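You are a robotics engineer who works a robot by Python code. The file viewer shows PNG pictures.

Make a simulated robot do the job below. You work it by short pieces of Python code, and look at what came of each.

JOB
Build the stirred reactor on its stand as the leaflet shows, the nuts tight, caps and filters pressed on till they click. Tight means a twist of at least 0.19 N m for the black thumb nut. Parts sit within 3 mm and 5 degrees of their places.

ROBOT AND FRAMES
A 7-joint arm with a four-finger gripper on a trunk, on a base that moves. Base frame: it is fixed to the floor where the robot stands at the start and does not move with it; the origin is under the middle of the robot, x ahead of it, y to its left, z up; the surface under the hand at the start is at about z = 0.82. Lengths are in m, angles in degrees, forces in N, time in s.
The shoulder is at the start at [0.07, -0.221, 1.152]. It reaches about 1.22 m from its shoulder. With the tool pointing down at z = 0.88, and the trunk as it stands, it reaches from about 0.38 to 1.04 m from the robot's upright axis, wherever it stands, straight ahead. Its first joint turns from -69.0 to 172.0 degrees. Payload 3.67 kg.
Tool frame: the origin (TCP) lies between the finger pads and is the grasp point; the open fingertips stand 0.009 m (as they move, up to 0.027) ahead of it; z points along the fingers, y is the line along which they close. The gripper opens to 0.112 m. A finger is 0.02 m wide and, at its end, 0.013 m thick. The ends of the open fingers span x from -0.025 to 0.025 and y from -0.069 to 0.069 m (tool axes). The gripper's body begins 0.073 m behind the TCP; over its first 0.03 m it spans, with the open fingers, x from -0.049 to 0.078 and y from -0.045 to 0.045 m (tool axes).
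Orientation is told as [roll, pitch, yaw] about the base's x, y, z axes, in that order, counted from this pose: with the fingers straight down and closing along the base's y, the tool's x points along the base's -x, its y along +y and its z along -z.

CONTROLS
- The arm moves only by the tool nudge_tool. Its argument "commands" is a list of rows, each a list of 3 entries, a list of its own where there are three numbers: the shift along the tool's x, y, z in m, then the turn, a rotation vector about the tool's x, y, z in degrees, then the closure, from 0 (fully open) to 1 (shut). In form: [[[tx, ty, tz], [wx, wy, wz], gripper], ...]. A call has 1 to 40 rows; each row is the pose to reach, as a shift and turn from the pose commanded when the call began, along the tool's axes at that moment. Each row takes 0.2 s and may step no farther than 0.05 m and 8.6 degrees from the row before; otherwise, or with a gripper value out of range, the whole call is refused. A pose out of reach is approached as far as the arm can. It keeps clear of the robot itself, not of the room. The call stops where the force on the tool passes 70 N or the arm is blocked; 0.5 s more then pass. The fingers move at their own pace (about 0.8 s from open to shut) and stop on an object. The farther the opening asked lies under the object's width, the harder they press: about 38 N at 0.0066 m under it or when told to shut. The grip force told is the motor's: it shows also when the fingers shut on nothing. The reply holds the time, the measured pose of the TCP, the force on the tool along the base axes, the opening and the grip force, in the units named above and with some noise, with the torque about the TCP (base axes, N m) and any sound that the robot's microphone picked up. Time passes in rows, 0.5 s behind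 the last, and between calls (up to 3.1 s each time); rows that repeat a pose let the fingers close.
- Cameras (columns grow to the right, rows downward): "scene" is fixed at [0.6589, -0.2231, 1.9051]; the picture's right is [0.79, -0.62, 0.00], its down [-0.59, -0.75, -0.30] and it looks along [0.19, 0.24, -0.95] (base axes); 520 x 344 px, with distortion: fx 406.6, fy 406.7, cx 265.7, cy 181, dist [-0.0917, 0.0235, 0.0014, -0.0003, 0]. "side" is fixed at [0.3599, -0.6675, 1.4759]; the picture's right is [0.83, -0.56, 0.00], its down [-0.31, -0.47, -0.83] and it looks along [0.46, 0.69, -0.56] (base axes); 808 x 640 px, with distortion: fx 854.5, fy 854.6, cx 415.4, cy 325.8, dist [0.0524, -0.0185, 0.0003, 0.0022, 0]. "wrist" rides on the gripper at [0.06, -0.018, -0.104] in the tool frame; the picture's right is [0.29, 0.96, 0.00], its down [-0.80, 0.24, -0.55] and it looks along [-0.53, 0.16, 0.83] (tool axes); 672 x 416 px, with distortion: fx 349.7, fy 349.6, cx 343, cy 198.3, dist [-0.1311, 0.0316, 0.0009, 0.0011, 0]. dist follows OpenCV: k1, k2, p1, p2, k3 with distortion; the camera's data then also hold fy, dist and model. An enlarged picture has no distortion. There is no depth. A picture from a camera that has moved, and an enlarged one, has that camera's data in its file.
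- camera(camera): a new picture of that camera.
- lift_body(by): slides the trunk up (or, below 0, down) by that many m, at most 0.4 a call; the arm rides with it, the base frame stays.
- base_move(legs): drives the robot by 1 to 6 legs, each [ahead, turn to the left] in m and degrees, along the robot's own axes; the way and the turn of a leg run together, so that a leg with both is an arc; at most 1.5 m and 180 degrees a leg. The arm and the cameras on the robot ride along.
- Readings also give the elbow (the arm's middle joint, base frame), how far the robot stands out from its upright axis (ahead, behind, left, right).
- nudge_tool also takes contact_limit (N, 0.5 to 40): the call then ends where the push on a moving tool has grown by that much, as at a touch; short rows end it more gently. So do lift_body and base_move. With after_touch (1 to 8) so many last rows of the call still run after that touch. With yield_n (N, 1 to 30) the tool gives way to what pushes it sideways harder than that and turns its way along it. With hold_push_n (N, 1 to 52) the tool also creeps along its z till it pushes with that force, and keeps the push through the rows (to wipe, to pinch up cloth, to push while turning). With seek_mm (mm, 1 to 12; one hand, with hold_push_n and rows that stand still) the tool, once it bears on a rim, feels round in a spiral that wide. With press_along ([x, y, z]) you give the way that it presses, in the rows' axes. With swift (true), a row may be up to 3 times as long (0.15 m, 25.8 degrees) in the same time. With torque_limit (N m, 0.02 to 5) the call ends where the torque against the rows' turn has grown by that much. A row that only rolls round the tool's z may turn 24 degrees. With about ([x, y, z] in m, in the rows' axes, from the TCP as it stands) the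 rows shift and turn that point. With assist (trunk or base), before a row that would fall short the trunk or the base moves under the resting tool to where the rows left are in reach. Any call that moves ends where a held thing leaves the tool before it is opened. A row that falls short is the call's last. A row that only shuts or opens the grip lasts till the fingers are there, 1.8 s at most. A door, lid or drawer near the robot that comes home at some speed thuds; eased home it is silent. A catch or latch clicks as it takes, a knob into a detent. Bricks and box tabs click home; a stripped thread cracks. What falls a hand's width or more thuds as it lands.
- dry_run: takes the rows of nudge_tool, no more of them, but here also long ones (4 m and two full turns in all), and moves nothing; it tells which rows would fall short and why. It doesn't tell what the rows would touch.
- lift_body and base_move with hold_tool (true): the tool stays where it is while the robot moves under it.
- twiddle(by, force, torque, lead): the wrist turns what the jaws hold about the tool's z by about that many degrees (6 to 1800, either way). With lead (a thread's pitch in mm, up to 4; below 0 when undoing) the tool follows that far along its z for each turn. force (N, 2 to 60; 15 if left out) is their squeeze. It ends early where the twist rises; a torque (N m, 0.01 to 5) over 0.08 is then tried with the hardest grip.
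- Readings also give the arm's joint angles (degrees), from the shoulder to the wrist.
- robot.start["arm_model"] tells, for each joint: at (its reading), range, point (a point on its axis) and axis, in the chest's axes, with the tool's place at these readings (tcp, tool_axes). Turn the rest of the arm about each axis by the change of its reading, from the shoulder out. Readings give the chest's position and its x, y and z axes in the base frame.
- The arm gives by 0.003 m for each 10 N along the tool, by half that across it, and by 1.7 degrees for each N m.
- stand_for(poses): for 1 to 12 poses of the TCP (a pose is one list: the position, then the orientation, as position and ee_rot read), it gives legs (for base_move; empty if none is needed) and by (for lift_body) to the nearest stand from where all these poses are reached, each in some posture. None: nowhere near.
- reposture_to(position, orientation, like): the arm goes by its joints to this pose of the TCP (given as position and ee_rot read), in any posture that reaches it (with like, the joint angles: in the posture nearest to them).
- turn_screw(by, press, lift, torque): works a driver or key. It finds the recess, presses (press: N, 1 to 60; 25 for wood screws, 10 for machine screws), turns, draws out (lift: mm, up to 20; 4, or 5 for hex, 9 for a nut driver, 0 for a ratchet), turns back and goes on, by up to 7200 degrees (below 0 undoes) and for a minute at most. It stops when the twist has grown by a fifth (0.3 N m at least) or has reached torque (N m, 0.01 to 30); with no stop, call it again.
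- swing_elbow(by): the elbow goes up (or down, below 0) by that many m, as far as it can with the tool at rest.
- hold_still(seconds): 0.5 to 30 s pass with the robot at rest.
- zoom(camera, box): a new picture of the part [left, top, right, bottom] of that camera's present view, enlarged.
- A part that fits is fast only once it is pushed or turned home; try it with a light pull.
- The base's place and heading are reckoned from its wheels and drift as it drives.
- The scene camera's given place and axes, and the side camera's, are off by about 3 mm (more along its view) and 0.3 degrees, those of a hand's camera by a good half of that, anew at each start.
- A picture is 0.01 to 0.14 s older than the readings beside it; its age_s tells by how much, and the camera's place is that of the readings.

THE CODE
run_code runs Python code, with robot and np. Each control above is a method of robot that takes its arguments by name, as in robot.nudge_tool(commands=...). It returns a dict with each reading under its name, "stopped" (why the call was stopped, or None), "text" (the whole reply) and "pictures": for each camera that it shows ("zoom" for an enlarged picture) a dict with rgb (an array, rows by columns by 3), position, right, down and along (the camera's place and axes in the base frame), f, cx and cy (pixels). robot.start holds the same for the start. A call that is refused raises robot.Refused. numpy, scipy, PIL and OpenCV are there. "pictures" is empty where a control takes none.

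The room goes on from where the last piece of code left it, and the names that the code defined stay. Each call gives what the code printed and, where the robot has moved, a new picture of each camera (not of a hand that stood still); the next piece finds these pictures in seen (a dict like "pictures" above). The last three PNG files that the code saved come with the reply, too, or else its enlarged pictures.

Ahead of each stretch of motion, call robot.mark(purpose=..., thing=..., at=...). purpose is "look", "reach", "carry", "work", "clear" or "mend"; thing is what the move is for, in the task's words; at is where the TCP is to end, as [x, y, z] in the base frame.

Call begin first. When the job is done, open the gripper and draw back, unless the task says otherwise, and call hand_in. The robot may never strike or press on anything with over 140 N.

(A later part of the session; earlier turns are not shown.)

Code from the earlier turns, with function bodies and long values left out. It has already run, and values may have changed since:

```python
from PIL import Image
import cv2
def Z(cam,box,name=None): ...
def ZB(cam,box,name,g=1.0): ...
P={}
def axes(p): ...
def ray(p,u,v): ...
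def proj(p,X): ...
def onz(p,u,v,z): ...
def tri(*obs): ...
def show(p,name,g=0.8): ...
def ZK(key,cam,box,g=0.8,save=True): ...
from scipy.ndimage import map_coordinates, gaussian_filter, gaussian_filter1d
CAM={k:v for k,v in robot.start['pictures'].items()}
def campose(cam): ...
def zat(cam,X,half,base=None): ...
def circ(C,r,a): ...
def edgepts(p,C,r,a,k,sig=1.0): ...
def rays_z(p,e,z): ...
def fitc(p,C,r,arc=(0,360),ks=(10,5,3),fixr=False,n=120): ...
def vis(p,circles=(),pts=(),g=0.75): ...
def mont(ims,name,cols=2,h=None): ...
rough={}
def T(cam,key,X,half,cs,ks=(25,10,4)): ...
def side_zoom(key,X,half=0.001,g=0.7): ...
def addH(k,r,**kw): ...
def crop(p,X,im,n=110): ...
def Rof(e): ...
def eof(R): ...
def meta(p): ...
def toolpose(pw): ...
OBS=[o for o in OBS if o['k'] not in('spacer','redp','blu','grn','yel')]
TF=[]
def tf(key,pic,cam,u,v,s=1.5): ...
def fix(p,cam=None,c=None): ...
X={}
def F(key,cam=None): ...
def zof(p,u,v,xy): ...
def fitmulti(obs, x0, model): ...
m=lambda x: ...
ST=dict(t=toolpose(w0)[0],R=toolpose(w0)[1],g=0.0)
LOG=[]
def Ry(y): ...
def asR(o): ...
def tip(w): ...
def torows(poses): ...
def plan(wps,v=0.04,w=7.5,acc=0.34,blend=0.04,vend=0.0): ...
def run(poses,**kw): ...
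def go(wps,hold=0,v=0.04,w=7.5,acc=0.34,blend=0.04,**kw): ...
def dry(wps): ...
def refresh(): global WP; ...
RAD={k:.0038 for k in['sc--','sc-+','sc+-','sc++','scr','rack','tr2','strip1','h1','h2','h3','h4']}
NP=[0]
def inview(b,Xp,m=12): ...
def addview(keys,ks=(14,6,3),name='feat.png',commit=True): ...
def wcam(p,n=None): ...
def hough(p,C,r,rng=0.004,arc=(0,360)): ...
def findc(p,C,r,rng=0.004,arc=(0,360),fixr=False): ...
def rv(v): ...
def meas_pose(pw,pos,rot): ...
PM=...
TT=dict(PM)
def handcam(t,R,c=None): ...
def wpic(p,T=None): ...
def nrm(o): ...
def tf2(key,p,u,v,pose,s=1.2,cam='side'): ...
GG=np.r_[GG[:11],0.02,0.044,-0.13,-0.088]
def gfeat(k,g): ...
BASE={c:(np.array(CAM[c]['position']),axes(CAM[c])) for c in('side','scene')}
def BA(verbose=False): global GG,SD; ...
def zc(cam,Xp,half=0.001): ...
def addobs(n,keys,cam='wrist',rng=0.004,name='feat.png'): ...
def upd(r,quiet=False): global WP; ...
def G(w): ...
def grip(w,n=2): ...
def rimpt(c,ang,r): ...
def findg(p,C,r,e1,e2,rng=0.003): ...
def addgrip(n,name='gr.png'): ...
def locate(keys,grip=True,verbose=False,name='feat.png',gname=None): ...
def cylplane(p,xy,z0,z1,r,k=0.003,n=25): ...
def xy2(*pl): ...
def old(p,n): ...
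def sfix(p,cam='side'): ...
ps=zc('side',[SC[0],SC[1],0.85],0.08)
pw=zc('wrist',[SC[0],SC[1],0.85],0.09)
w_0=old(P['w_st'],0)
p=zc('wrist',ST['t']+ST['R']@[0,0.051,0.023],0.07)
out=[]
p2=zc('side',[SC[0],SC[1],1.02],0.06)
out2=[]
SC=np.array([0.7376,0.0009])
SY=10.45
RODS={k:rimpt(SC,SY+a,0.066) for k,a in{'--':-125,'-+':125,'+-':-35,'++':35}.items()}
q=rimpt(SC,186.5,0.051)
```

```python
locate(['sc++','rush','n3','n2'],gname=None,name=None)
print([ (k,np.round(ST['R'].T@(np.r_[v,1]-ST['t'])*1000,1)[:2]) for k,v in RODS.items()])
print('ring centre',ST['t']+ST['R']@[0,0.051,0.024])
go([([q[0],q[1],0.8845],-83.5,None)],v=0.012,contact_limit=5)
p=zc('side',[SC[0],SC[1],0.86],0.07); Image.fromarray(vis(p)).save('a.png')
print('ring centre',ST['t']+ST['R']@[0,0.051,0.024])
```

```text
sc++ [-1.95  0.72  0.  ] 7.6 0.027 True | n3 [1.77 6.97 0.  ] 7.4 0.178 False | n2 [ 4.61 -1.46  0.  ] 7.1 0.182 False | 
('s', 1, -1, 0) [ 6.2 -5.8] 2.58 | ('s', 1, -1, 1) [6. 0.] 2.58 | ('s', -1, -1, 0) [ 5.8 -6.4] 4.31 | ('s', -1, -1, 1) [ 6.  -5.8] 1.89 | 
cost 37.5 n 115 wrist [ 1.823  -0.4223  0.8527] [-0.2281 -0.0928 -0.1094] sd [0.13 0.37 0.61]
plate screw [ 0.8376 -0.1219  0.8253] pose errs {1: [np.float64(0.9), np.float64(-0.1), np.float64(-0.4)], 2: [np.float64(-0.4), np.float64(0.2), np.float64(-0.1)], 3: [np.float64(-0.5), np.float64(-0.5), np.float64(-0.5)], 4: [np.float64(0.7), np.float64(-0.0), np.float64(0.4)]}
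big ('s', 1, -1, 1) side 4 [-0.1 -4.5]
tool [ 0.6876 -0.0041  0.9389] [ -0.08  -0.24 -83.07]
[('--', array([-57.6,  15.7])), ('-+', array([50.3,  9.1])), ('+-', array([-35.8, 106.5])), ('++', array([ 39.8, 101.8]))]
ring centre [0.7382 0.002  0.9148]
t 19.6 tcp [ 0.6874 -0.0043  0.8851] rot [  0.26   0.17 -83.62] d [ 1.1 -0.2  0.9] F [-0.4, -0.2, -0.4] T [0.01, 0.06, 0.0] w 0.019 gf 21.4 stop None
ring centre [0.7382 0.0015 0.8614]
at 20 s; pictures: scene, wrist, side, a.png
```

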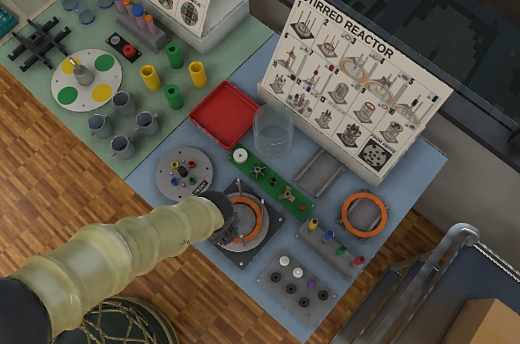

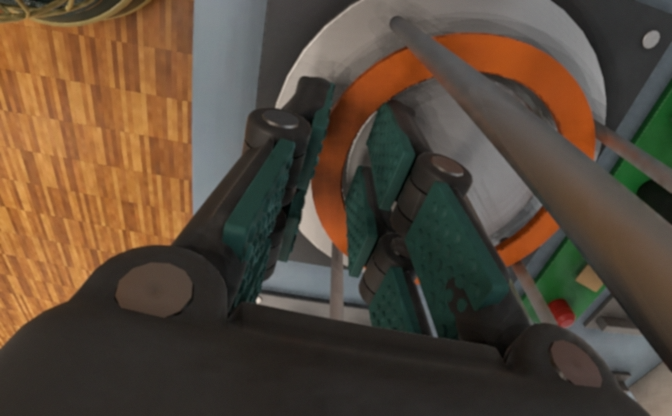

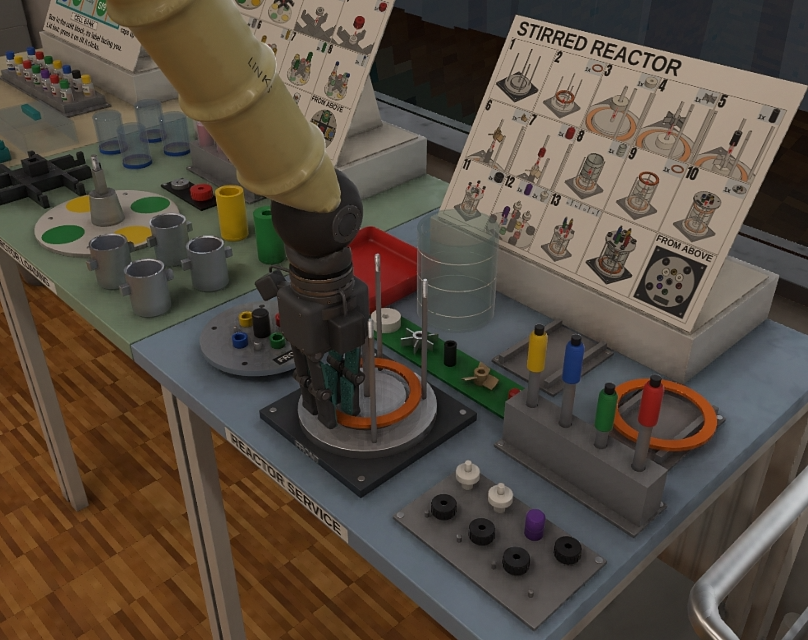

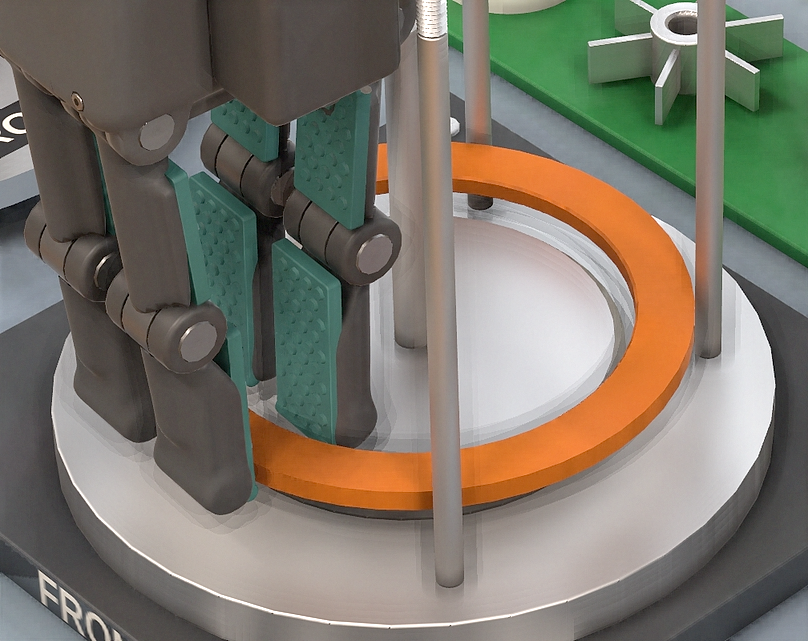

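```python
robot.mark(purpose='clear',thing='orange gasket ring',at=[q[0],q[1],1.05])
grip(0.029,1)
p=zc('side',[SC[0],SC[1],0.85],0.07); C,r2,e=fitc(p,[SC[0],SC[1],0.8475],0.061,arc=(-80,60),ks=(8,4,3),fixr=True); print(C,e)
Image.fromarray(vis(p,[(C,r2)])).save('a.png')
```

```text
t 20.1 tcp [ 0.6875 -0.0044  0.885 ] rot [  0.26   0.17 -83.62] d [ 1.1 -0.2  0.9] F [-0.4, 0.1, 0.4] T [0.02, 0.0, 0.03] w 0.0282 gf 0.1 stop None
    ['mean force: [0.3, -0.12, 0.06]']
[0.7382 0.0022 0.8475] 0.005058463401201585
at 20 s; pictures: scene, wrist, side, a.png
```

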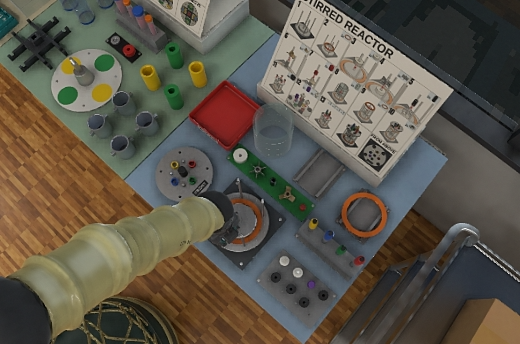

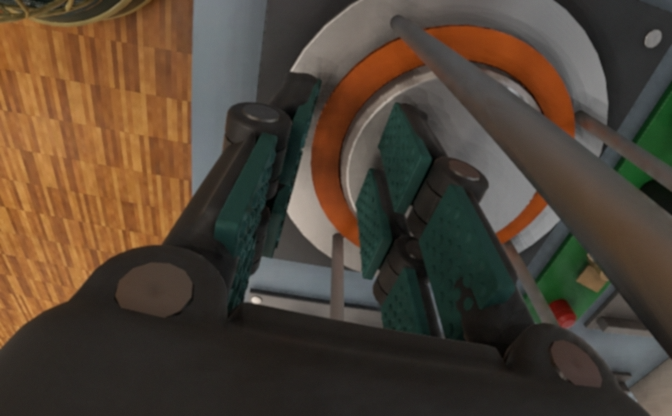

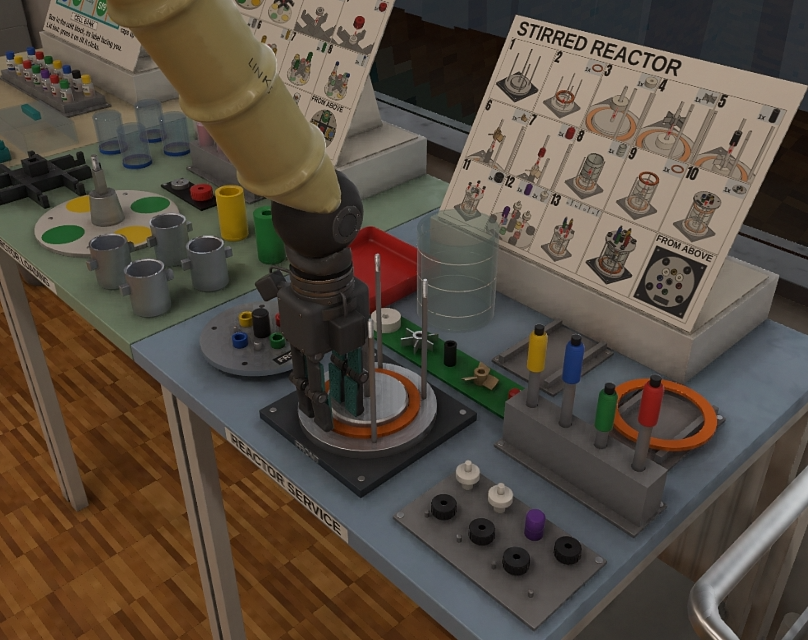

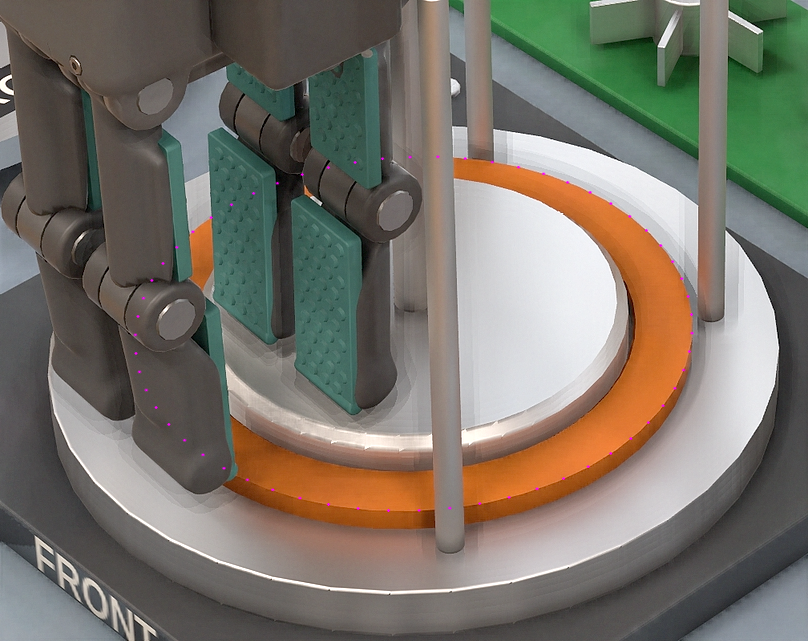

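```python
a=zc('scene',[0.865,0.125,0.84],0.07); b=zc('scene',[0.885,-0.02,0.84],0.07); c=zc('side',[0.865,0.10,0.84],0.06); d=zc('side',[0.885,-0.02,0.84],0.05)
P.update(A=a,B=b,C=c,D=d)
mont([cv2.resize(vis(x),None,fx=2,fy=2,interpolation=cv2.INTER_CUBIC) for x in(a,b)],'a.png',cols=1); show(c,'b.png'); show(d,'c.png')
```

```text
at 20 s; pictures: a.png, b.png, c.png
```

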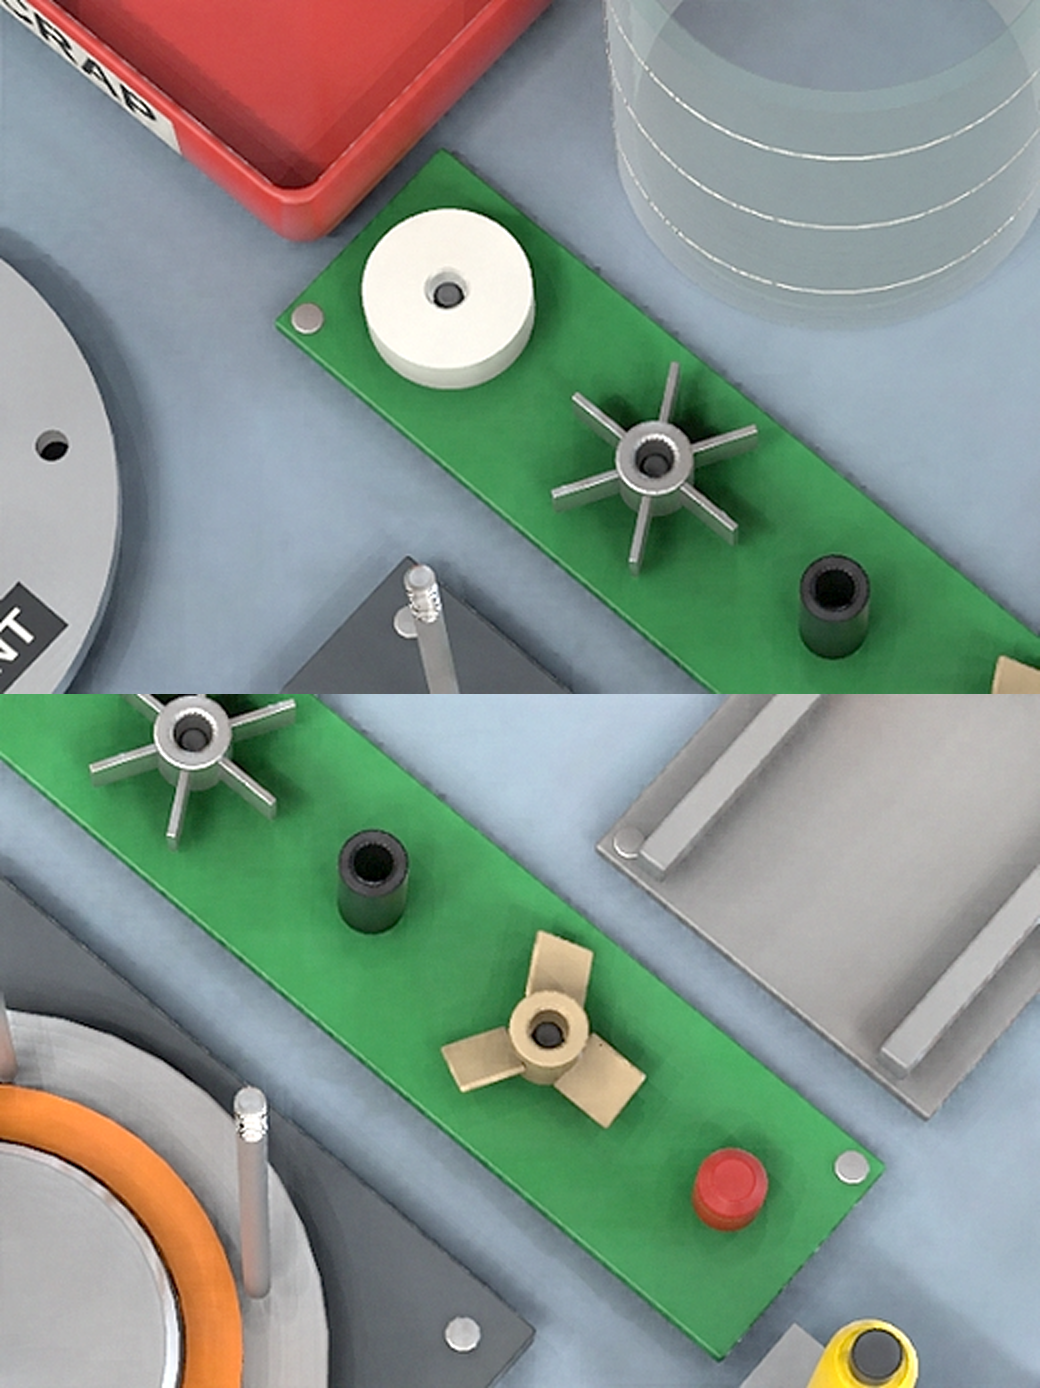

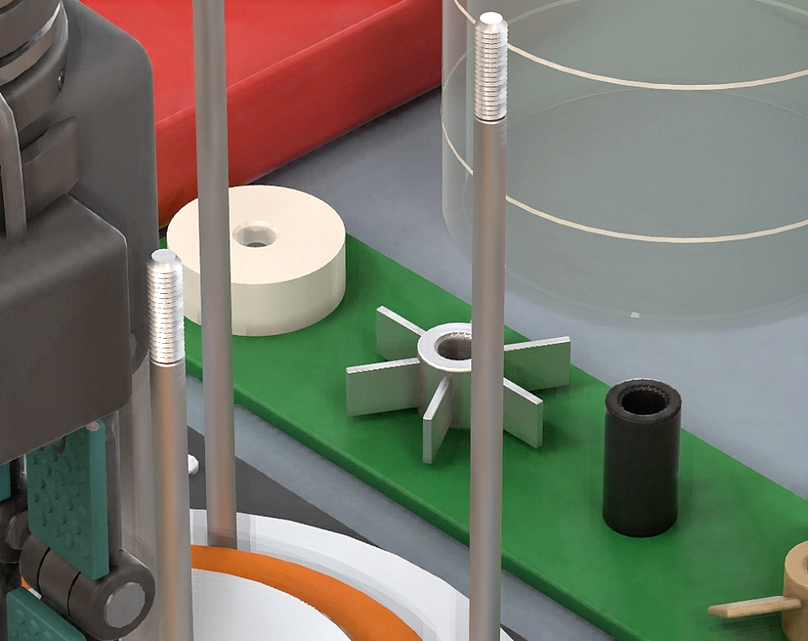

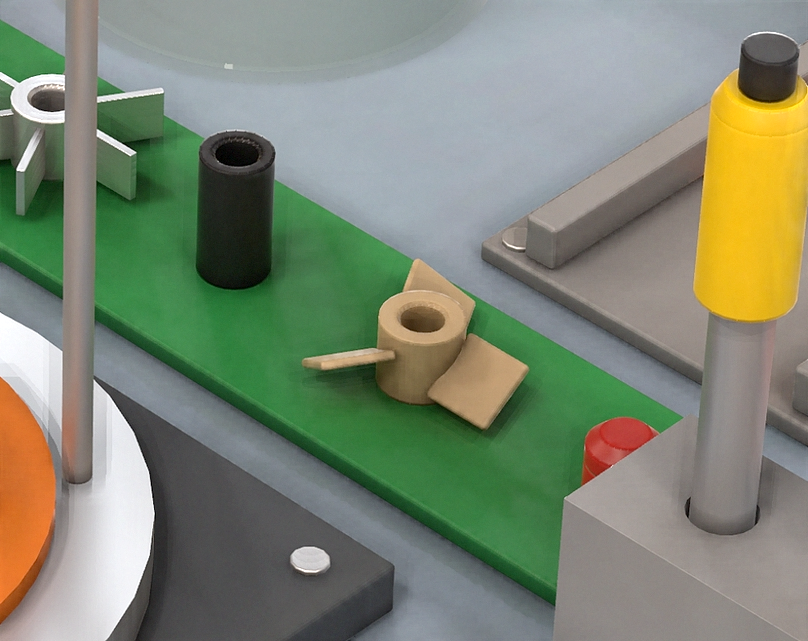

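```python
a,b,c,d=P['A'],P['B'],P['C'],P['D']
h2=lambda u,v,oy=0:((u-0.5)/2,(v-oy-0.5)/2)
for u in[(674,364),(755,429),(736,527),(635,560),(554,494),(574,396)]:
    Q=onz(a,*h2(*u),0.838)-X['rush']; print('rush',np.hypot(*Q[:2]),np.degrees(np.arctan2(Q[1],Q[0])))
for u in[(539,931),(592,952),(645,1076),(608,1127),(461,1091),(442,1047)]:
    Q=onz(b,*h2(*u,694),0.8325)-X['prop']; print('prop',np.hypot(*Q[:2]),np.degrees(np.arctan2(Q[1],Q[0])))
for (u,v) in[((539,931),(416,259)),((592,952),(474,304)),((645,1076),(528,369)),((608,1127),(485,429)),((461,1091),(304,363))]:
    print('prop corner',tri((b,*h2(*u,694)),(d,*v)))
print('spacer',tri((b,*h2(373,862,694)),(d,237,151)), 'red',tri((b,*h2(733,1180,694)),(d,627,432)))
sp=tri((b,*h2(373,862,694)),(d,237,151))[0]; print('spacer base',zof(d,234,268,sp))
print('tray',[onz(a,*h2(*u),0.845) for u in[(290,200),(340,185),(540,5),(10,5)]], onz(a,*h2(305,240),0.8215))
print('white side',zof(c,256,283,X['white'][:2]+0.02*np.array([-.52,-.854])),zof(c,256,335,X['white'][:2]+0.02*np.array([-.52,-.854])))
print('rush blade',zof(c,427,418,rimpt(X['rush'],-139.5,0.026)),zof(c,427,462,rimpt(X['rush'],-139.5,0.026)))
for k in('white','rush','prop'): print(k,X[k])
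def boxpts(x,y,z,s=0.002):
    ax=[np.linspace(l,h,max(2,int(np.ceil((h-l)/s))+1)) for l,h in(x,y,z)]; g=np.stack(np.meshgrid(*ax,indexing='ij'),-1).reshape(-1,3)
    m=np.zeros(len(g),bool)
    for i in range(3): m|=(g[:,i]==ax[i][0])|(g[:,i]==ax[i][-1])
    return g[m]
def gripper(w):
    h=w/2; tp=tip(w); L=[]; hz=tp-0.049
    for sy in(1,-1):
        for sx in(1,-1):
            f=[boxpts((.005,.025),(h,h+.013),(tp-.042,tp),0.001)]
            a=np.linspace(0,2*np.pi,20); f.append(np.array([[x,h+.013+.0095*np.cos(t),hz+.0095*np.sin(t)] for x in np.linspace(.0035,.0267,8) for t in a]))
            A=np.array([h+.013,hz]); B=np.array([.0283,-.078]); e=(B-A)/np.linalg.norm(B-A); nn=np.array([-e[1],e[0]])
            f.append(np.array([[x,*(A+(B-A)*s+o*nn)] for x in np.linspace(.005,.025,6) for s in np.linspace(.15,.85,12) for o in(-.013,0,.007)]))
            L.append(np.concatenate(f)*[sx,sy,1])
    L+=[boxpts((-.028,.028),(-.042,.042),(-.14,-.073),.004),boxpts((-.049,-.028),(-.017,.017),(-.125,-.078),.004),boxpts((.048,.083),(-.038,-.003),(-.13,-.094),.004),boxpts((.028,.05),(-.022,-.005),(-.13,-.11),.004)]
    return np.concatenate(L)
def clear(t,yaw,w,obs,top=1):
    Q=t+gripper(w)@asR(yaw).T; out=[]
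    for k,(x,y,r,zt) in obs:
        dr=np.hypot(Q[:,0]-x,Q[:,1]-y)-r; dz=Q[:,2]-zt
        dd=np.where((dr>0)&(dz>0),np.hypot(dr,dz),np.maximum(dr,dz)); out.append((round(dd.min()*1000,1),k))
    return sorted(out)[:top]
ORODS=[('rod'+k,(*v,.003,1.005)) for k,v in RODS.items()]
```

```text
rush 0.02447091007764796 41.510959674140906
rush 0.024615906090526874 -19.530366767321013
rush 0.024870413950761276 -78.8131063501092
rush 0.024579765505202966 -138.7065279565483
rush 0.024724736305067354 160.68150449331384
rush 0.024939771855149673 101.36209278810846
prop 0.025567948524348398 54.93198818543193
prop 0.02308613348970158 24.15081015115531
prop 0.02401413769146185 -60.50664333819853
prop 0.025064635580846137 -95.55952124824876
prop 0.023468126963210215 174.14396232424113
prop 0.02414331847356866 146.87831714366632
prop corner (array([0.9007, 0.0001, 0.8369]), array([0.0333, 0.0333]))
prop corner (array([ 0.9092, -0.0095,  0.8277]), array([0.0004, 0.0004]))
prop corner (array([ 0.898 , -0.0413,  0.8361]), array([0.1027, 0.1027]))
prop corner (array([ 0.8855, -0.044 ,  0.8278]), array([0.1179, 0.1179]))
prop corner (array([ 0.8612, -0.0175,  0.8378]), array([1.7582, 1.7582]))
spacer (array([0.8776, 0.0326, 0.8542]), array([0.0076, 0.0076])) red (array([ 0.897 , -0.0733,  0.8416]), array([0.0757, 0.0757]))
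spacer base 0.823688379604844
tray [array([0.8386, 0.189 , 0.845 ]), array([0.8501, 0.1848, 0.845 ]), array([0.9152, 0.1922, 0.845 ]), array([0.8161, 0.2707, 0.845 ])] [0.8392 0.1876 0.8215]
white side 0.8382555934756698 0.8242381875674551
rush blade 0.8390764811603433 0.8274680410819271
white [0.8555 0.1508 0.8381]
rush [0.8673 0.0864 0.8401]
prop [ 0.887  -0.0199  0.8403]
at 20 s; pictures: none, as the robot has not moved
```

```python
def linepts(name,A,B,r,zt,n=12): return [(name,(*(np.array(A)+(np.array(B)-np.array(A))*s),r,zt)) for s in np.linspace(0,1,n)]
GLASS=np.array([0.9585,0.1330])
OGL=[('glass',(*GLASS,.054,.950))]
OTRAY=linepts('tray',(0.842,0.187),(0.92,0.196),.004,.847,25)+linepts('tray',(0.84,0.19),(0.82,0.27),.004,.847)
ORUSH=sum([linepts('rush',X['rush'][:2],rimpt(X['rush'],41+60*i,.0248),.001,.840,5) for i in range(6)],[])
for y in range(-90,61,10):
    print(y,clear(np.array([*X['white'][:2],0.8535]),y,0.048,OGL+OTRAY+ORUSH+ORODS),clear(np.array([*SC,0.8845]),y,0.048,ORODS))
```

```text
-90 [(np.float64(2.5), 'glass')] [(np.float64(6.2), 'rod-+')]
-80 [(np.float64(-1.4), 'glass')] [(np.float64(-1.1), 'rod-+')]
-70 [(np.float64(-3.1), 'glass')] [(np.float64(-1.1), 'rod-+')]
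-60 [(np.float64(-3.5), 'tray')] [(np.float64(-2.0), 'rod-+')]
-50 [(np.float64(-3.8), 'tray')] [(np.float64(-1.2), 'rod-+')]
-40 [(np.float64(-3.7), 'tray')] [(np.float64(5.4), 'rod-+')]
-30 [(np.float64(-3.7), 'tray')] [(np.float64(13.7), 'rod+-')]
-20 [(np.float64(-3.8), 'tray')] [(np.float64(10.6), 'rod++')]
-10 [(np.float64(-3.9), 'tray')] [(np.float64(10.3), 'rod++')]
0 [(np.float64(-4.0), 'tray')] [(np.float64(10.6), 'rod--')]
10 [(np.float64(-3.7), 'tray')] [(np.float64(10.3), 'rod--')]
20 [(np.float64(-3.8), 'tray')] [(np.float64(6.2), 'rod--')]
30 [(np.float64(-3.6), 'tray')] [(np.float64(-1.1), 'rod--')]
40 [(np.float64(-3.9), 'tray')] [(np.float64(-1.1), 'rod--')]
50 [(np.float64(-3.9), 'tray')] [(np.float64(-2.0), 'rod--')]
60 [(np.float64(-3.6), 'tray')] [(np.float64(-1.2), 'rod--')]
at 20 s; pictures: none, as the robot has not moved
```

```python
s,w,c=sfix(P['gl_side']),old(P['gl_wrist'],0),sfix(P['gl_scene'],'scene')
def fitline(p,C,r,arc,k=5):
    # bright thin line on the glass
    im=gaussian_filter(p['rgb'].astype(float).mean(2),0.8); a=np.radians(np.linspace(*arc,40))
    uv=proj(p,circ(C,r,a)); t=proj(p,circ(C,r,a+1e-3))-uv; t/=np.linalg.norm(t,axis=1)[:,None]; n=np.c_[t[:,1],-t[:,0]]
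    ss=np.arange(-k,k+.01,.2); q=uv[:,None]+ss[None,:,None]*n[:,None]
    pr=map_coordinates(im,[q[...,1],q[...,0]],order=1,mode='nearest'); g=-gaussian_filter1d(pr,6,axis=1,order=2,mode='nearest')
    return uv+ss[g.argmax(1)][:,None]*n
def fitglass(pics,c0,z0):
    obs=[]
    for p in pics:
        d=p['position'][:2]-c0; a=np.degrees(np.arctan2(d[1],d[0]))
        for i in range(3): obs+=[(p,u,i) for u in fitline(p,np.r_[c0,z0+.022+.04*i],.0541,(a-65,a+65),8)]
    m=lambda x:[(np.r_[x[:2],x[3]+.022+.04*i],x[2]) for i in range(3)]
    x,e=fitmulti(obs,[*c0,.054,z0],m); return x,np.median(np.abs(e))
x,e=fitglass([s,w,c],GLASS,0.8225); print(x,e); GLASS=x[:2]
zs=sfix(P['z_sp'],'side'); print(onz(zs,128,237,0.8212), zof(zs,128,140,onz(zs,128,237,0.8212)))
a=P['A']
for u in[(330,207),(400,135),(530,15)]: print(onz(a,*h2(*u),0.8485))
for u in[(330,232),(385,190)]: print(onz(a,*h2(*u),0.8212))
OGL=[('glass',(*GLASS,.054,.950))]
for y in list(range(-125,-84,5))+list(range(70,121,5)):
    print(y,clear(np.array([*X['white'][:2],0.8535]),y,0.046,OGL),clear(np.array([*X['white'][:2],0.8535]),y,0.046,OTRAY+ORUSH+ORODS),clear(np.array([*SC,0.8845]),y,0.046,ORODS))
```

```text
[0.9591 0.1336 0.0543 0.8224] 0.11388200913305807
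[0.8386 0.1874 0.8212] 0.8476554946486446
[0.8443 0.1804 0.8485]
[0.8681 0.1848 0.8485]
[0.9109 0.1902 0.8485]
[0.8452 0.1856 0.8212]
[0.8621 0.1861 0.8212]
-125 [(np.float64(-1.4), 'glass')] [(np.float64(-3.8), 'tray')] [(np.float64(11.0), 'rod++')]
-120 [(np.float64(-0.2), 'glass')] [(np.float64(-3.6), 'tray')] [(np.float64(13.7), 'rod--')]
-115 [(np.float64(1.7), 'glass')] [(np.float64(-1.8), 'tray')] [(np.float64(13.7), 'rod-+')]
-110 [(np.float64(3.7), 'glass')] [(np.float64(0.4), 'tray')] [(np.float64(11.6), 'rod-+')]
-105 [(np.float64(5.0), 'glass')] [(np.float64(2.5), 'tray')] [(np.float64(10.3), 'rod-+')]
-100 [(np.float64(5.5), 'glass')] [(np.float64(5.0), 'tray')] [(np.float64(10.9), 'rod-+')]
-95 [(np.float64(5.2), 'glass')] [(np.float64(7.8), 'tray')] [(np.float64(11.1), 'rod--')]
-90 [(np.float64(4.1), 'glass')] [(np.float64(10.7), 'tray')] [(np.float64(6.2), 'rod-+')]
-85 [(np.float64(2.2), 'glass')] [(np.float64(9.2), 'tray')] [(np.float64(2.1), 'rod-+')]
70 [(np.float64(3.7), 'glass')] [(np.float64(0.4), 'tray')] [(np.float64(5.4), 'rod--')]
75 [(np.float64(5.0), 'glass')] [(np.float64(2.5), 'tray')] [(np.float64(10.3), 'rod-+')]
80 [(np.float64(5.5), 'glass')] [(np.float64(5.0), 'tray')] [(np.float64(10.9), 'rod-+')]
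85 [(np.float64(5.2), 'glass')] [(np.float64(7.8), 'tray')] [(np.float64(13.2), 'rod-+')]
90 [(np.float64(4.1), 'glass')] [(np.float64(10.7), 'tray')] [(np.float64(11.6), 'rod+-')]
95 [(np.float64(2.2), 'glass')] [(np.float64(9.2), 'tray')] [(np.float64(10.3), 'rod+-')]
100 [(np.float64(0.1), 'glass')] [(np.float64(6.5), 'tray')] [(np.float64(10.9), 'rod+-')]
105 [(np.float64(-1.2), 'glass')] [(np.float64(3.7), 'tray')] [(np.float64(10.2), 'rod++')]
110 [(np.float64(-1.7), 'glass')] [(np.float64(0.9), 'tray')] [(np.float64(6.2), 'rod+-')]
115 [(np.float64(-2.5), 'glass')] [(np.float64(-1.5), 'tray')] [(np.float64(2.1), 'rod+-')]
120 [(np.float64(-2.5), 'glass')] [(np.float64(-3.5), 'tray')] [(np.float64(-1.1), 'rod+-')]
at 20 s; pictures: none, as the robot has not moved
```

```python
Wc=X['white'][:2]
robot.mark(purpose='reach',thing='white bushing',at=[*Wc,0.8535])
t=ST['t']
go([([t[0],t[1],0.97],-83.5,None),([t[0],t[1],1.065],-84,G(0.035)),([0.845,0.145,1.065],-95,G(0.048)),([*Wc,0.985],-95,None)],hold=1,blend=0.035,acc=0.25)
```

```text
t 23.7 tcp [0.8535 0.1515 0.9847] rot [ -0.09   0.01 -94.79] d [0.4 0.8 0.1] F [-0.2, -0.9, 0.3] T [0.02, 0.02, -0.02] w 0.0473 gf 0.1 stop None
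at 24 s; pictures: scene, wrist, side
```

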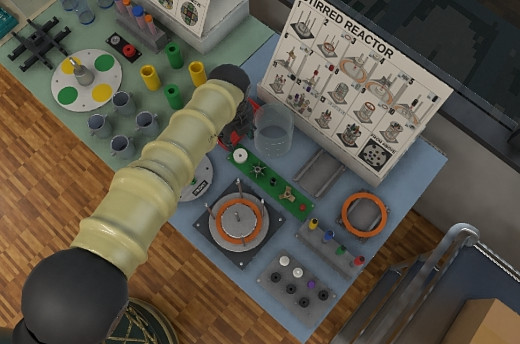

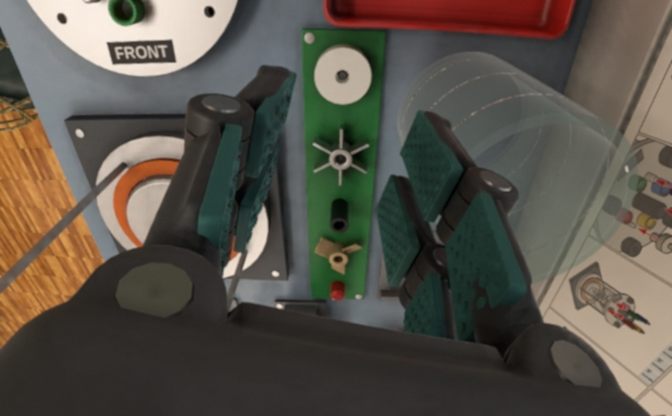

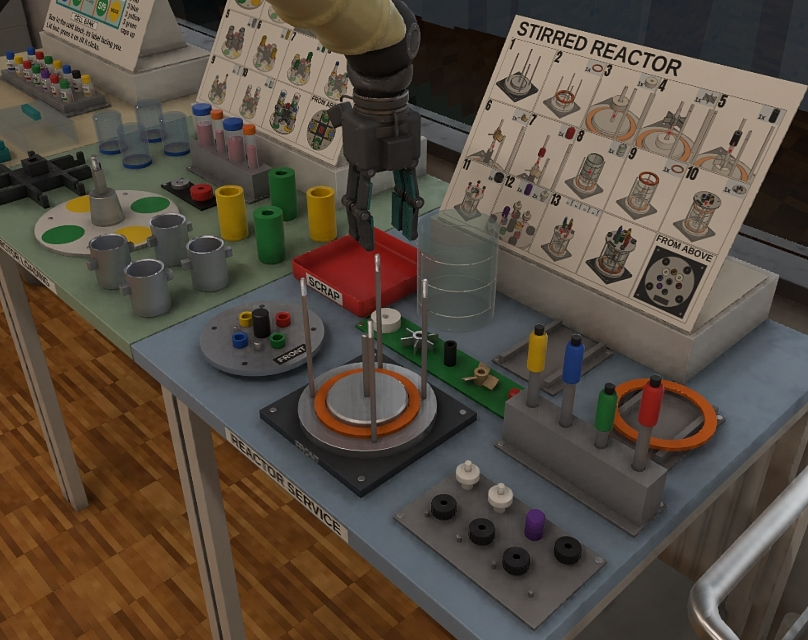

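```python
RAD.update(strip0=.0038); rough['strip0']=onz(P['A'],*h2(307,318),0.8253)
NP[0]+=1; n=NP[0]; PM[n]=TT[n]=(ST['t'],ST['R'])
addobs(n,['strip0','sc++'],'scene',name=None); addobs(n,['strip0'],'side',name=None)
addobs(n,['strip0','white','rush','prop','strip1','sc-+','sc+-','h2','h3']); addgrip(n,None); BA(True); ST['t'],ST['R']=TT[n]; print(ST['t'],eof(ST['R']))
```

```text
strip0 [-0.2  -0.01  0.  ] 7.6 0.016 True | sc++ [4.71 0.93 0.  ] 7.5 0.143 False | 
strip0 [ 0.06 -0.36  0.  ] 7.9 0.077 False | 
strip0 [-0.92 -0.43  0.  ] 7.4 0.039 True | white [-1.29 -0.58  0.  ] 40.2 0.009 True | rush [-0.99 -0.22  0.  ] 17.9 0.045 True | prop [-0.93 -0.33  0.  ] 18.1 0.045 True | strip1 [-1.   -0.37  0.  ] 7.5 0.055 True | sc-+ [-0.95 -0.18  0.  ] 7.3 0.05 True | sc+- [-1.05 -0.41  0.  ] 7.2 0.064 True | h2 [-1.11 -0.37  0.  ] 7.6 0.004 True | h3 [-1.29 -0.47  0.  ] 7.7 0.003 True | 
('s', 1, -1, 0) [4.2 1.2] 3.07 | ('s', 1, -1, 1) [3.  4.2] 2.85 | ('s', -1, -1, 0) [3.8 0.8] 3.54 | ('s', -1, -1, 1) [-1.6 16.8] 2.3 | 
cost 77.6 n 129 wrist [ 1.8124 -0.3359  0.3934] [-0.201  -0.0748 -0.1568] sd [0.13 0.36 0.59]
plate screw [ 0.8373 -0.1218  0.8256] pose errs {2: [np.float64(-0.6), np.float64(0.2), np.float64(0.1)], 3: [np.float64(-0.7), np.float64(-0.7), np.float64(-0.4)], 4: [np.float64(0.6), np.float64(0.0), np.float64(0.4)], 5: [np.float64(0.4), np.float64(-0.0), np.float64(-0.3)]}
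[  15.0164    7.5897    4.2059   56.7068    4.6194   26.6252   69.2904  -40.05     26.734    28.5627  -78.1518   19.0861   40.726  -129.4663
  -87.197 ]
h2 [0.6524 0.1564 0.8387] [0.43 0.43 0.76]
h3 [0.7588 0.1764 0.8387] [0.39 0.41 0.77]
h4 [0.726  0.2639 0.8387] [0.48 0.58 0.77]
n1 [ 0.7226 -0.1729  0.8407] [0.35 0.37 0.76]
n2 [ 0.735  -0.22    0.8407] [0.37 0.4  0.76]
n3 [ 0.7402 -0.2666  0.8407] [0.4  0.45 0.76]
n4 [ 0.7896 -0.2834  0.8407] [0.41 0.46 0.76]
pB [ 0.8722 -0.1804  0.9917] [0.53 0.44 0.82]
pG [ 0.8809 -0.2245  0.9563] [0.51 0.45 0.82]
pY [ 0.8645 -0.1361  0.9815] [0.38 0.34 0.75]
prop [ 0.8866 -0.0197  0.8406] [0.33 0.3  0.76]
rack [ 0.8373 -0.1218  0.8256] [0.35 0.33 0.78]
rush [0.8667 0.0866 0.8405] [0.35 0.33 0.77]
sc++ [0.7964 0.0923 0.8363] [0.45 0.5  0.3 ]
sc+- [ 0.8281 -0.0613  0.8326] [0.31 0.3  0.76]
sc-+ [0.6458 0.0633 0.8325] [0.39 0.39 0.76]
sc-- [ 0.6745 -0.0902  0.8325] [0.35 0.35 0.76]
scr [ 0.6847 -0.1505  0.8256] [0.36 0.38 0.78]
strip0 [0.8264 0.1697 0.8259] [0.39 0.42 1.22]
strip1 [ 0.9235 -0.0853  0.8255] [0.38 0.34 0.8 ]
tr2 [ 1.0767 -0.2246  0.8256] [0.65 0.54 0.78]
white [0.8546 0.1506 0.8389] [0.38 0.39 0.78]
big ('s', 1, -1, 1) side 4 [ 0.1 -4. ]
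big ('s', -1, -1, 1) side 5 [  4.8 -14.5]
[0.8539 0.1514 0.9845] [ -0.0758   0.0119 -94.783 ]
at 24 s; pictures: feat.png
```

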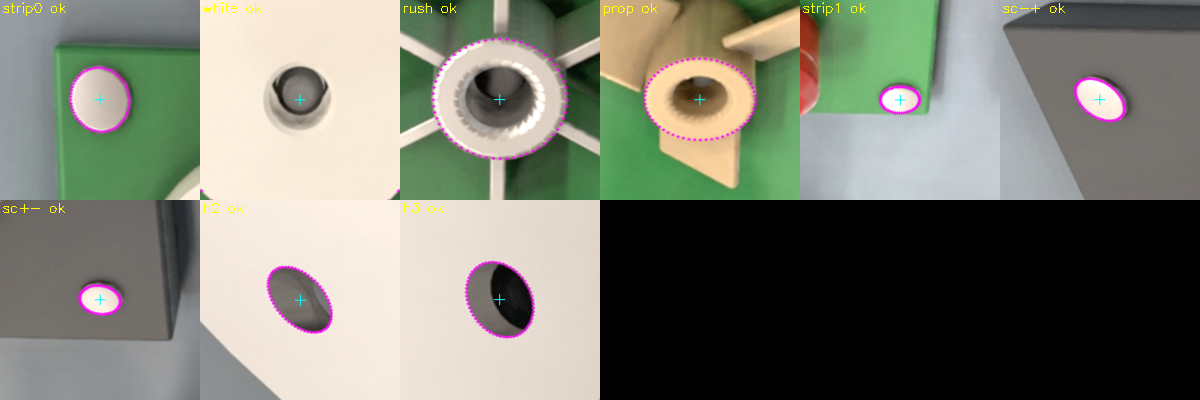

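```python
TF[:]=[o for o in TF if not((o['k'],o['pose']) in((('s',1,-1,1),4),(('s',-1,-1,1),5)))]
OBS[:]=[o for o in OBS if o['k']!='sc++']
BA(); ST['t'],ST['R']=TT[n]
def standc(): return (X['sc-+'][:2]+X['sc+-'][:2])/2+[0.0001,0.0002]
SC=standc(); print(SC,X['white'])
def big(p,Xp,n=80,s=4,g=0.9): return cv2.resize(crop(p,np.array(Xp),vis(p,g=g),n),None,fx=s,fy=s,interpolation=cv2.INTER_CUBIC)
sh=np.r_[SC,0.938]
mont([big(zc('wrist',X['white']),X['white'],g=1.5),big(zc('side',sh),sh,g=1.3)],'a.png')
```

```text
cost 38.1 n 126 wrist [ 1.8329 -0.3457  0.5531] [-0.201  -0.0847 -0.1568] sd [0.13 0.36 0.59]
plate screw [ 0.8373 -0.1219  0.8255] pose errs {2: [np.float64(-0.7), np.float64(0.2), np.float64(0.0)], 3: [np.float64(-0.8), np.float64(-0.7), np.float64(-0.4)], 4: [np.float64(0.6), np.float64(0.1), np.float64(0.5)], 5: [np.float64(0.5), np.float64(-0.0), np.float64(-0.2)]}
big ('s', 1, -1, 1) side 5 [ 0.7 -3.2]
[0.7371 0.0011] [0.8547 0.1505 0.8387]
at 24 s; pictures: a.png
```

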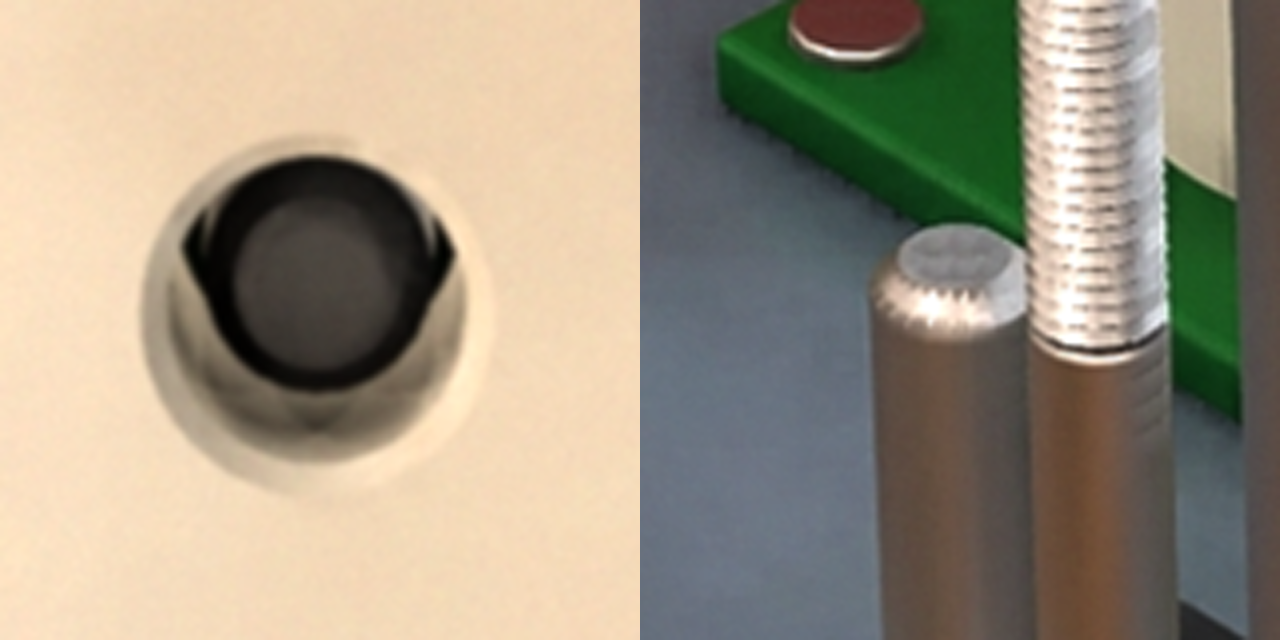

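```python
Wc=X['white'][:2].copy()
go([([*Wc,0.965],-95,None),([*Wc,0.8545],-95,None)],v=0.022,blend=0.008,hold=1)
print('off',ST['R'].T@(np.r_[Wc,ST['t'][2]]-ST['t'])*1000)
```

```text
t 26.1 tcp [0.8571 0.1483 0.8542] rot [ -0.06  -0.03 -95.37] d [ 0.8 -0.7 -0.4] F [0.3, -0.1, 0.0] T [-0.01, 0.01, -0.02] w 0.0473 gf 0.1 stop None
off [ 1.8974 -2.636   0.0017]
at 26 s; pictures: scene, wrist, side
```

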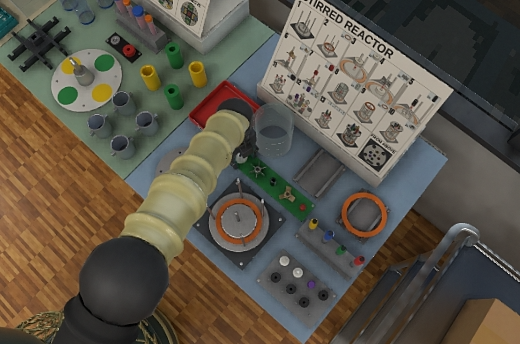

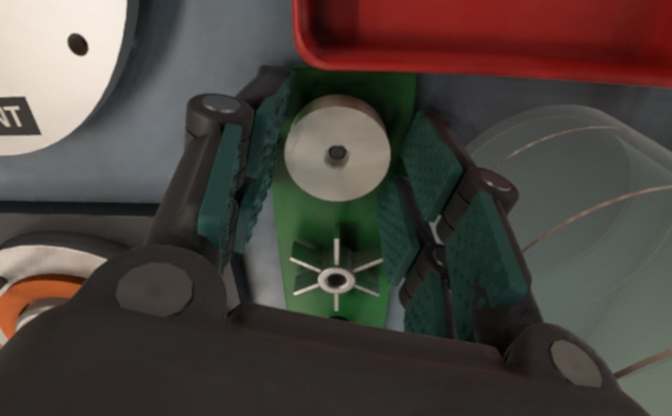

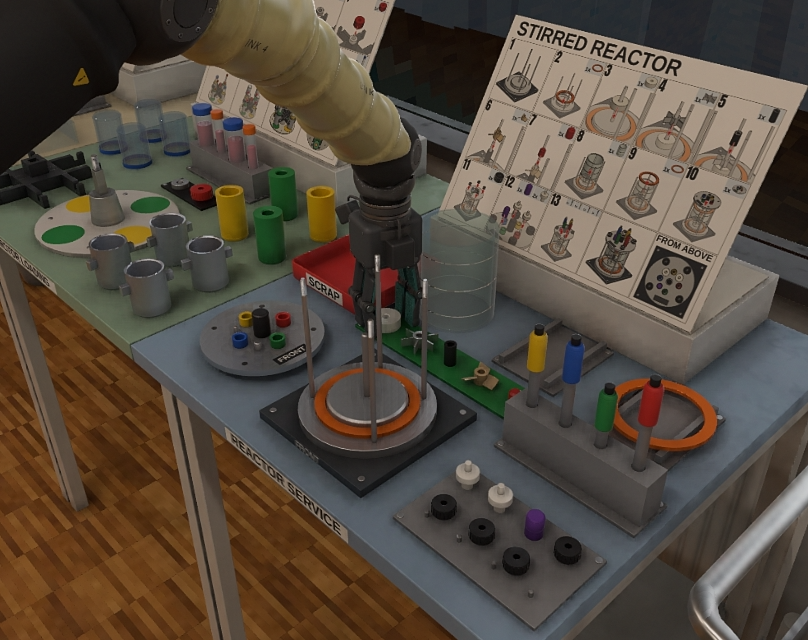

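```python
hist=[((0.6806,-0.1008,1.2325),(0,-0.03,0),(0.80,-0.072,1.11),-42,0),
((0.7977,-0.0711,1.1125),(0.08,0.09,-42.08),(0.948,-0.036,0.915),-97,1),
((0.951,-0.0357,0.9108),(-0.04,0,-96.79),(0.9487,-0.0376,0.861),-97,2),
((0.9488,-0.0382,0.8628),(0.37,-0.13,-97.22),(0.6866,-0.0048,1.046),-83.5,4),
((0.6858,-0.0071,1.0462),(-0.29,0.09,-83.63),(0.6869,-0.0049,0.938),-83.5,5),
((0.6876,-0.0041,0.9389),(-0.08,-0.24,-83.07),(0.6869,-0.0049,0.8845),-83.5,6),
((0.6875,-0.0044,0.885),(0.26,0.17,-83.62),(0.8555,0.1508,0.985),-95,8),
((0.854,0.1514,0.9846),(-0.08,0.01,-94.78),(0.8547,0.1505,0.8545),-95,9)]
print(len(LOG))
ct,cR=np.array([0.68,-0.1,1.2325]),Ry(0)
for bt,br,tt,ty,li in hist:
    Rb=Rof(br); ct=ct+cR@(Rb.T@(np.array(tt)-bt)); cR=cR@Rb.T@Ry(ty)
    t,R=meas_pose(LOG[li][2],*LOG[li][:2]); print(ct,np.round(eof(cR),2),'err',np.round((t-ct)*1000,1),np.round(eof(R)-eof(cR),2))
locate(['white','rush','h3'],name=None)
print(ST['R'].T@(X['white']-ST['t'])*1000)
```

```text
10
[ 0.7993 -0.0712  1.1099] [ -0.02   0.02 -42.  ] err [-1.2  0.5  2.7] [ 0.06  0.02 -0.09]
[ 0.9495 -0.0363  0.9123] [ -0.    -0.12 -96.92] err [ 1.9  0.5 -1.5] [-0.01  0.12  0.17]
[ 0.9472 -0.0383  0.8625] [  0.04  -0.12 -97.13] err [0.8 0.2 0.9] [-0.13  0.1  -0.12]
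[ 0.686  -0.0055  1.0473] [ -0.32   0.09 -83.41] err [-0.  -1.  -0.7] [ 0.04 -0.02 -0.18]
[ 0.6871 -0.0033  0.9391] [ -0.03  -0.   -83.28] err [-0.2 -0.8 -0.6] [-0.04 -0.22  0.2 ]
[ 0.6864 -0.0039  0.8846] [  0.05   0.24 -83.71] err [ 1.  -0.4  0.5] [ 0.21 -0.07  0.09]
[0.855  0.151  0.9841] [ -0.22   0.03 -95.09] err [-1.5  0.5  0.6] [ 0.13 -0.01  0.29]
[0.8554 0.1502 0.854 ] [ -0.14   0.01 -95.31] err [ 1.7 -1.8  0.2] [ 0.09 -0.04 -0.06]
white [ 1.25 -0.75  0.  ] 40.2 0.011 True | rush [ 1.25 -1.37  0.  ] 18.1 0.028 True | h3 [ 0.97 -0.57  0.  ] 7.7 0.011 True | 
('s', 1, -1, 0) [-6.   3.2] 3.06 | ('s', 1, -1, 1) [-6.2  2.6] 3.75 | ('s', -1, -1, 0) [-6.6  3. ] 3.11 | ('s', -1, -1, 1) [-10.4  10. ] 3.49 | 
cost 56.8 n 133 wrist [ 1.8379 -0.3514  0.5752] [-0.2084 -0.0879 -0.1504] sd [0.12 0.36 0.58]
plate screw [ 0.8374 -0.1219  0.8257] pose errs {3: [np.float64(-0.5), np.float64(-0.8), np.float64(-0.3)], 4: [np.float64(0.9), np.float64(0.1), np.float64(0.6)], 5: [np.float64(0.7), np.float64(-0.2), np.float64(-0.1)], 6: [np.float64(-1.0), np.float64(0.3), np.float64(-0.4)]}
big ('s', 1, -1, 1) side 5 [ 0.6 -3. ]
big ('s', -1, -1, 1) side 6 [ 3.8 -6.5]
tool [0.8561 0.1487 0.8538] [ -0.05  -0.01 -95.37]
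[ 1.543  -1.3337 14.8528]
at 26 s; pictures: 215_zoom.png, 216_zoom.png, 217_zoom.png
```

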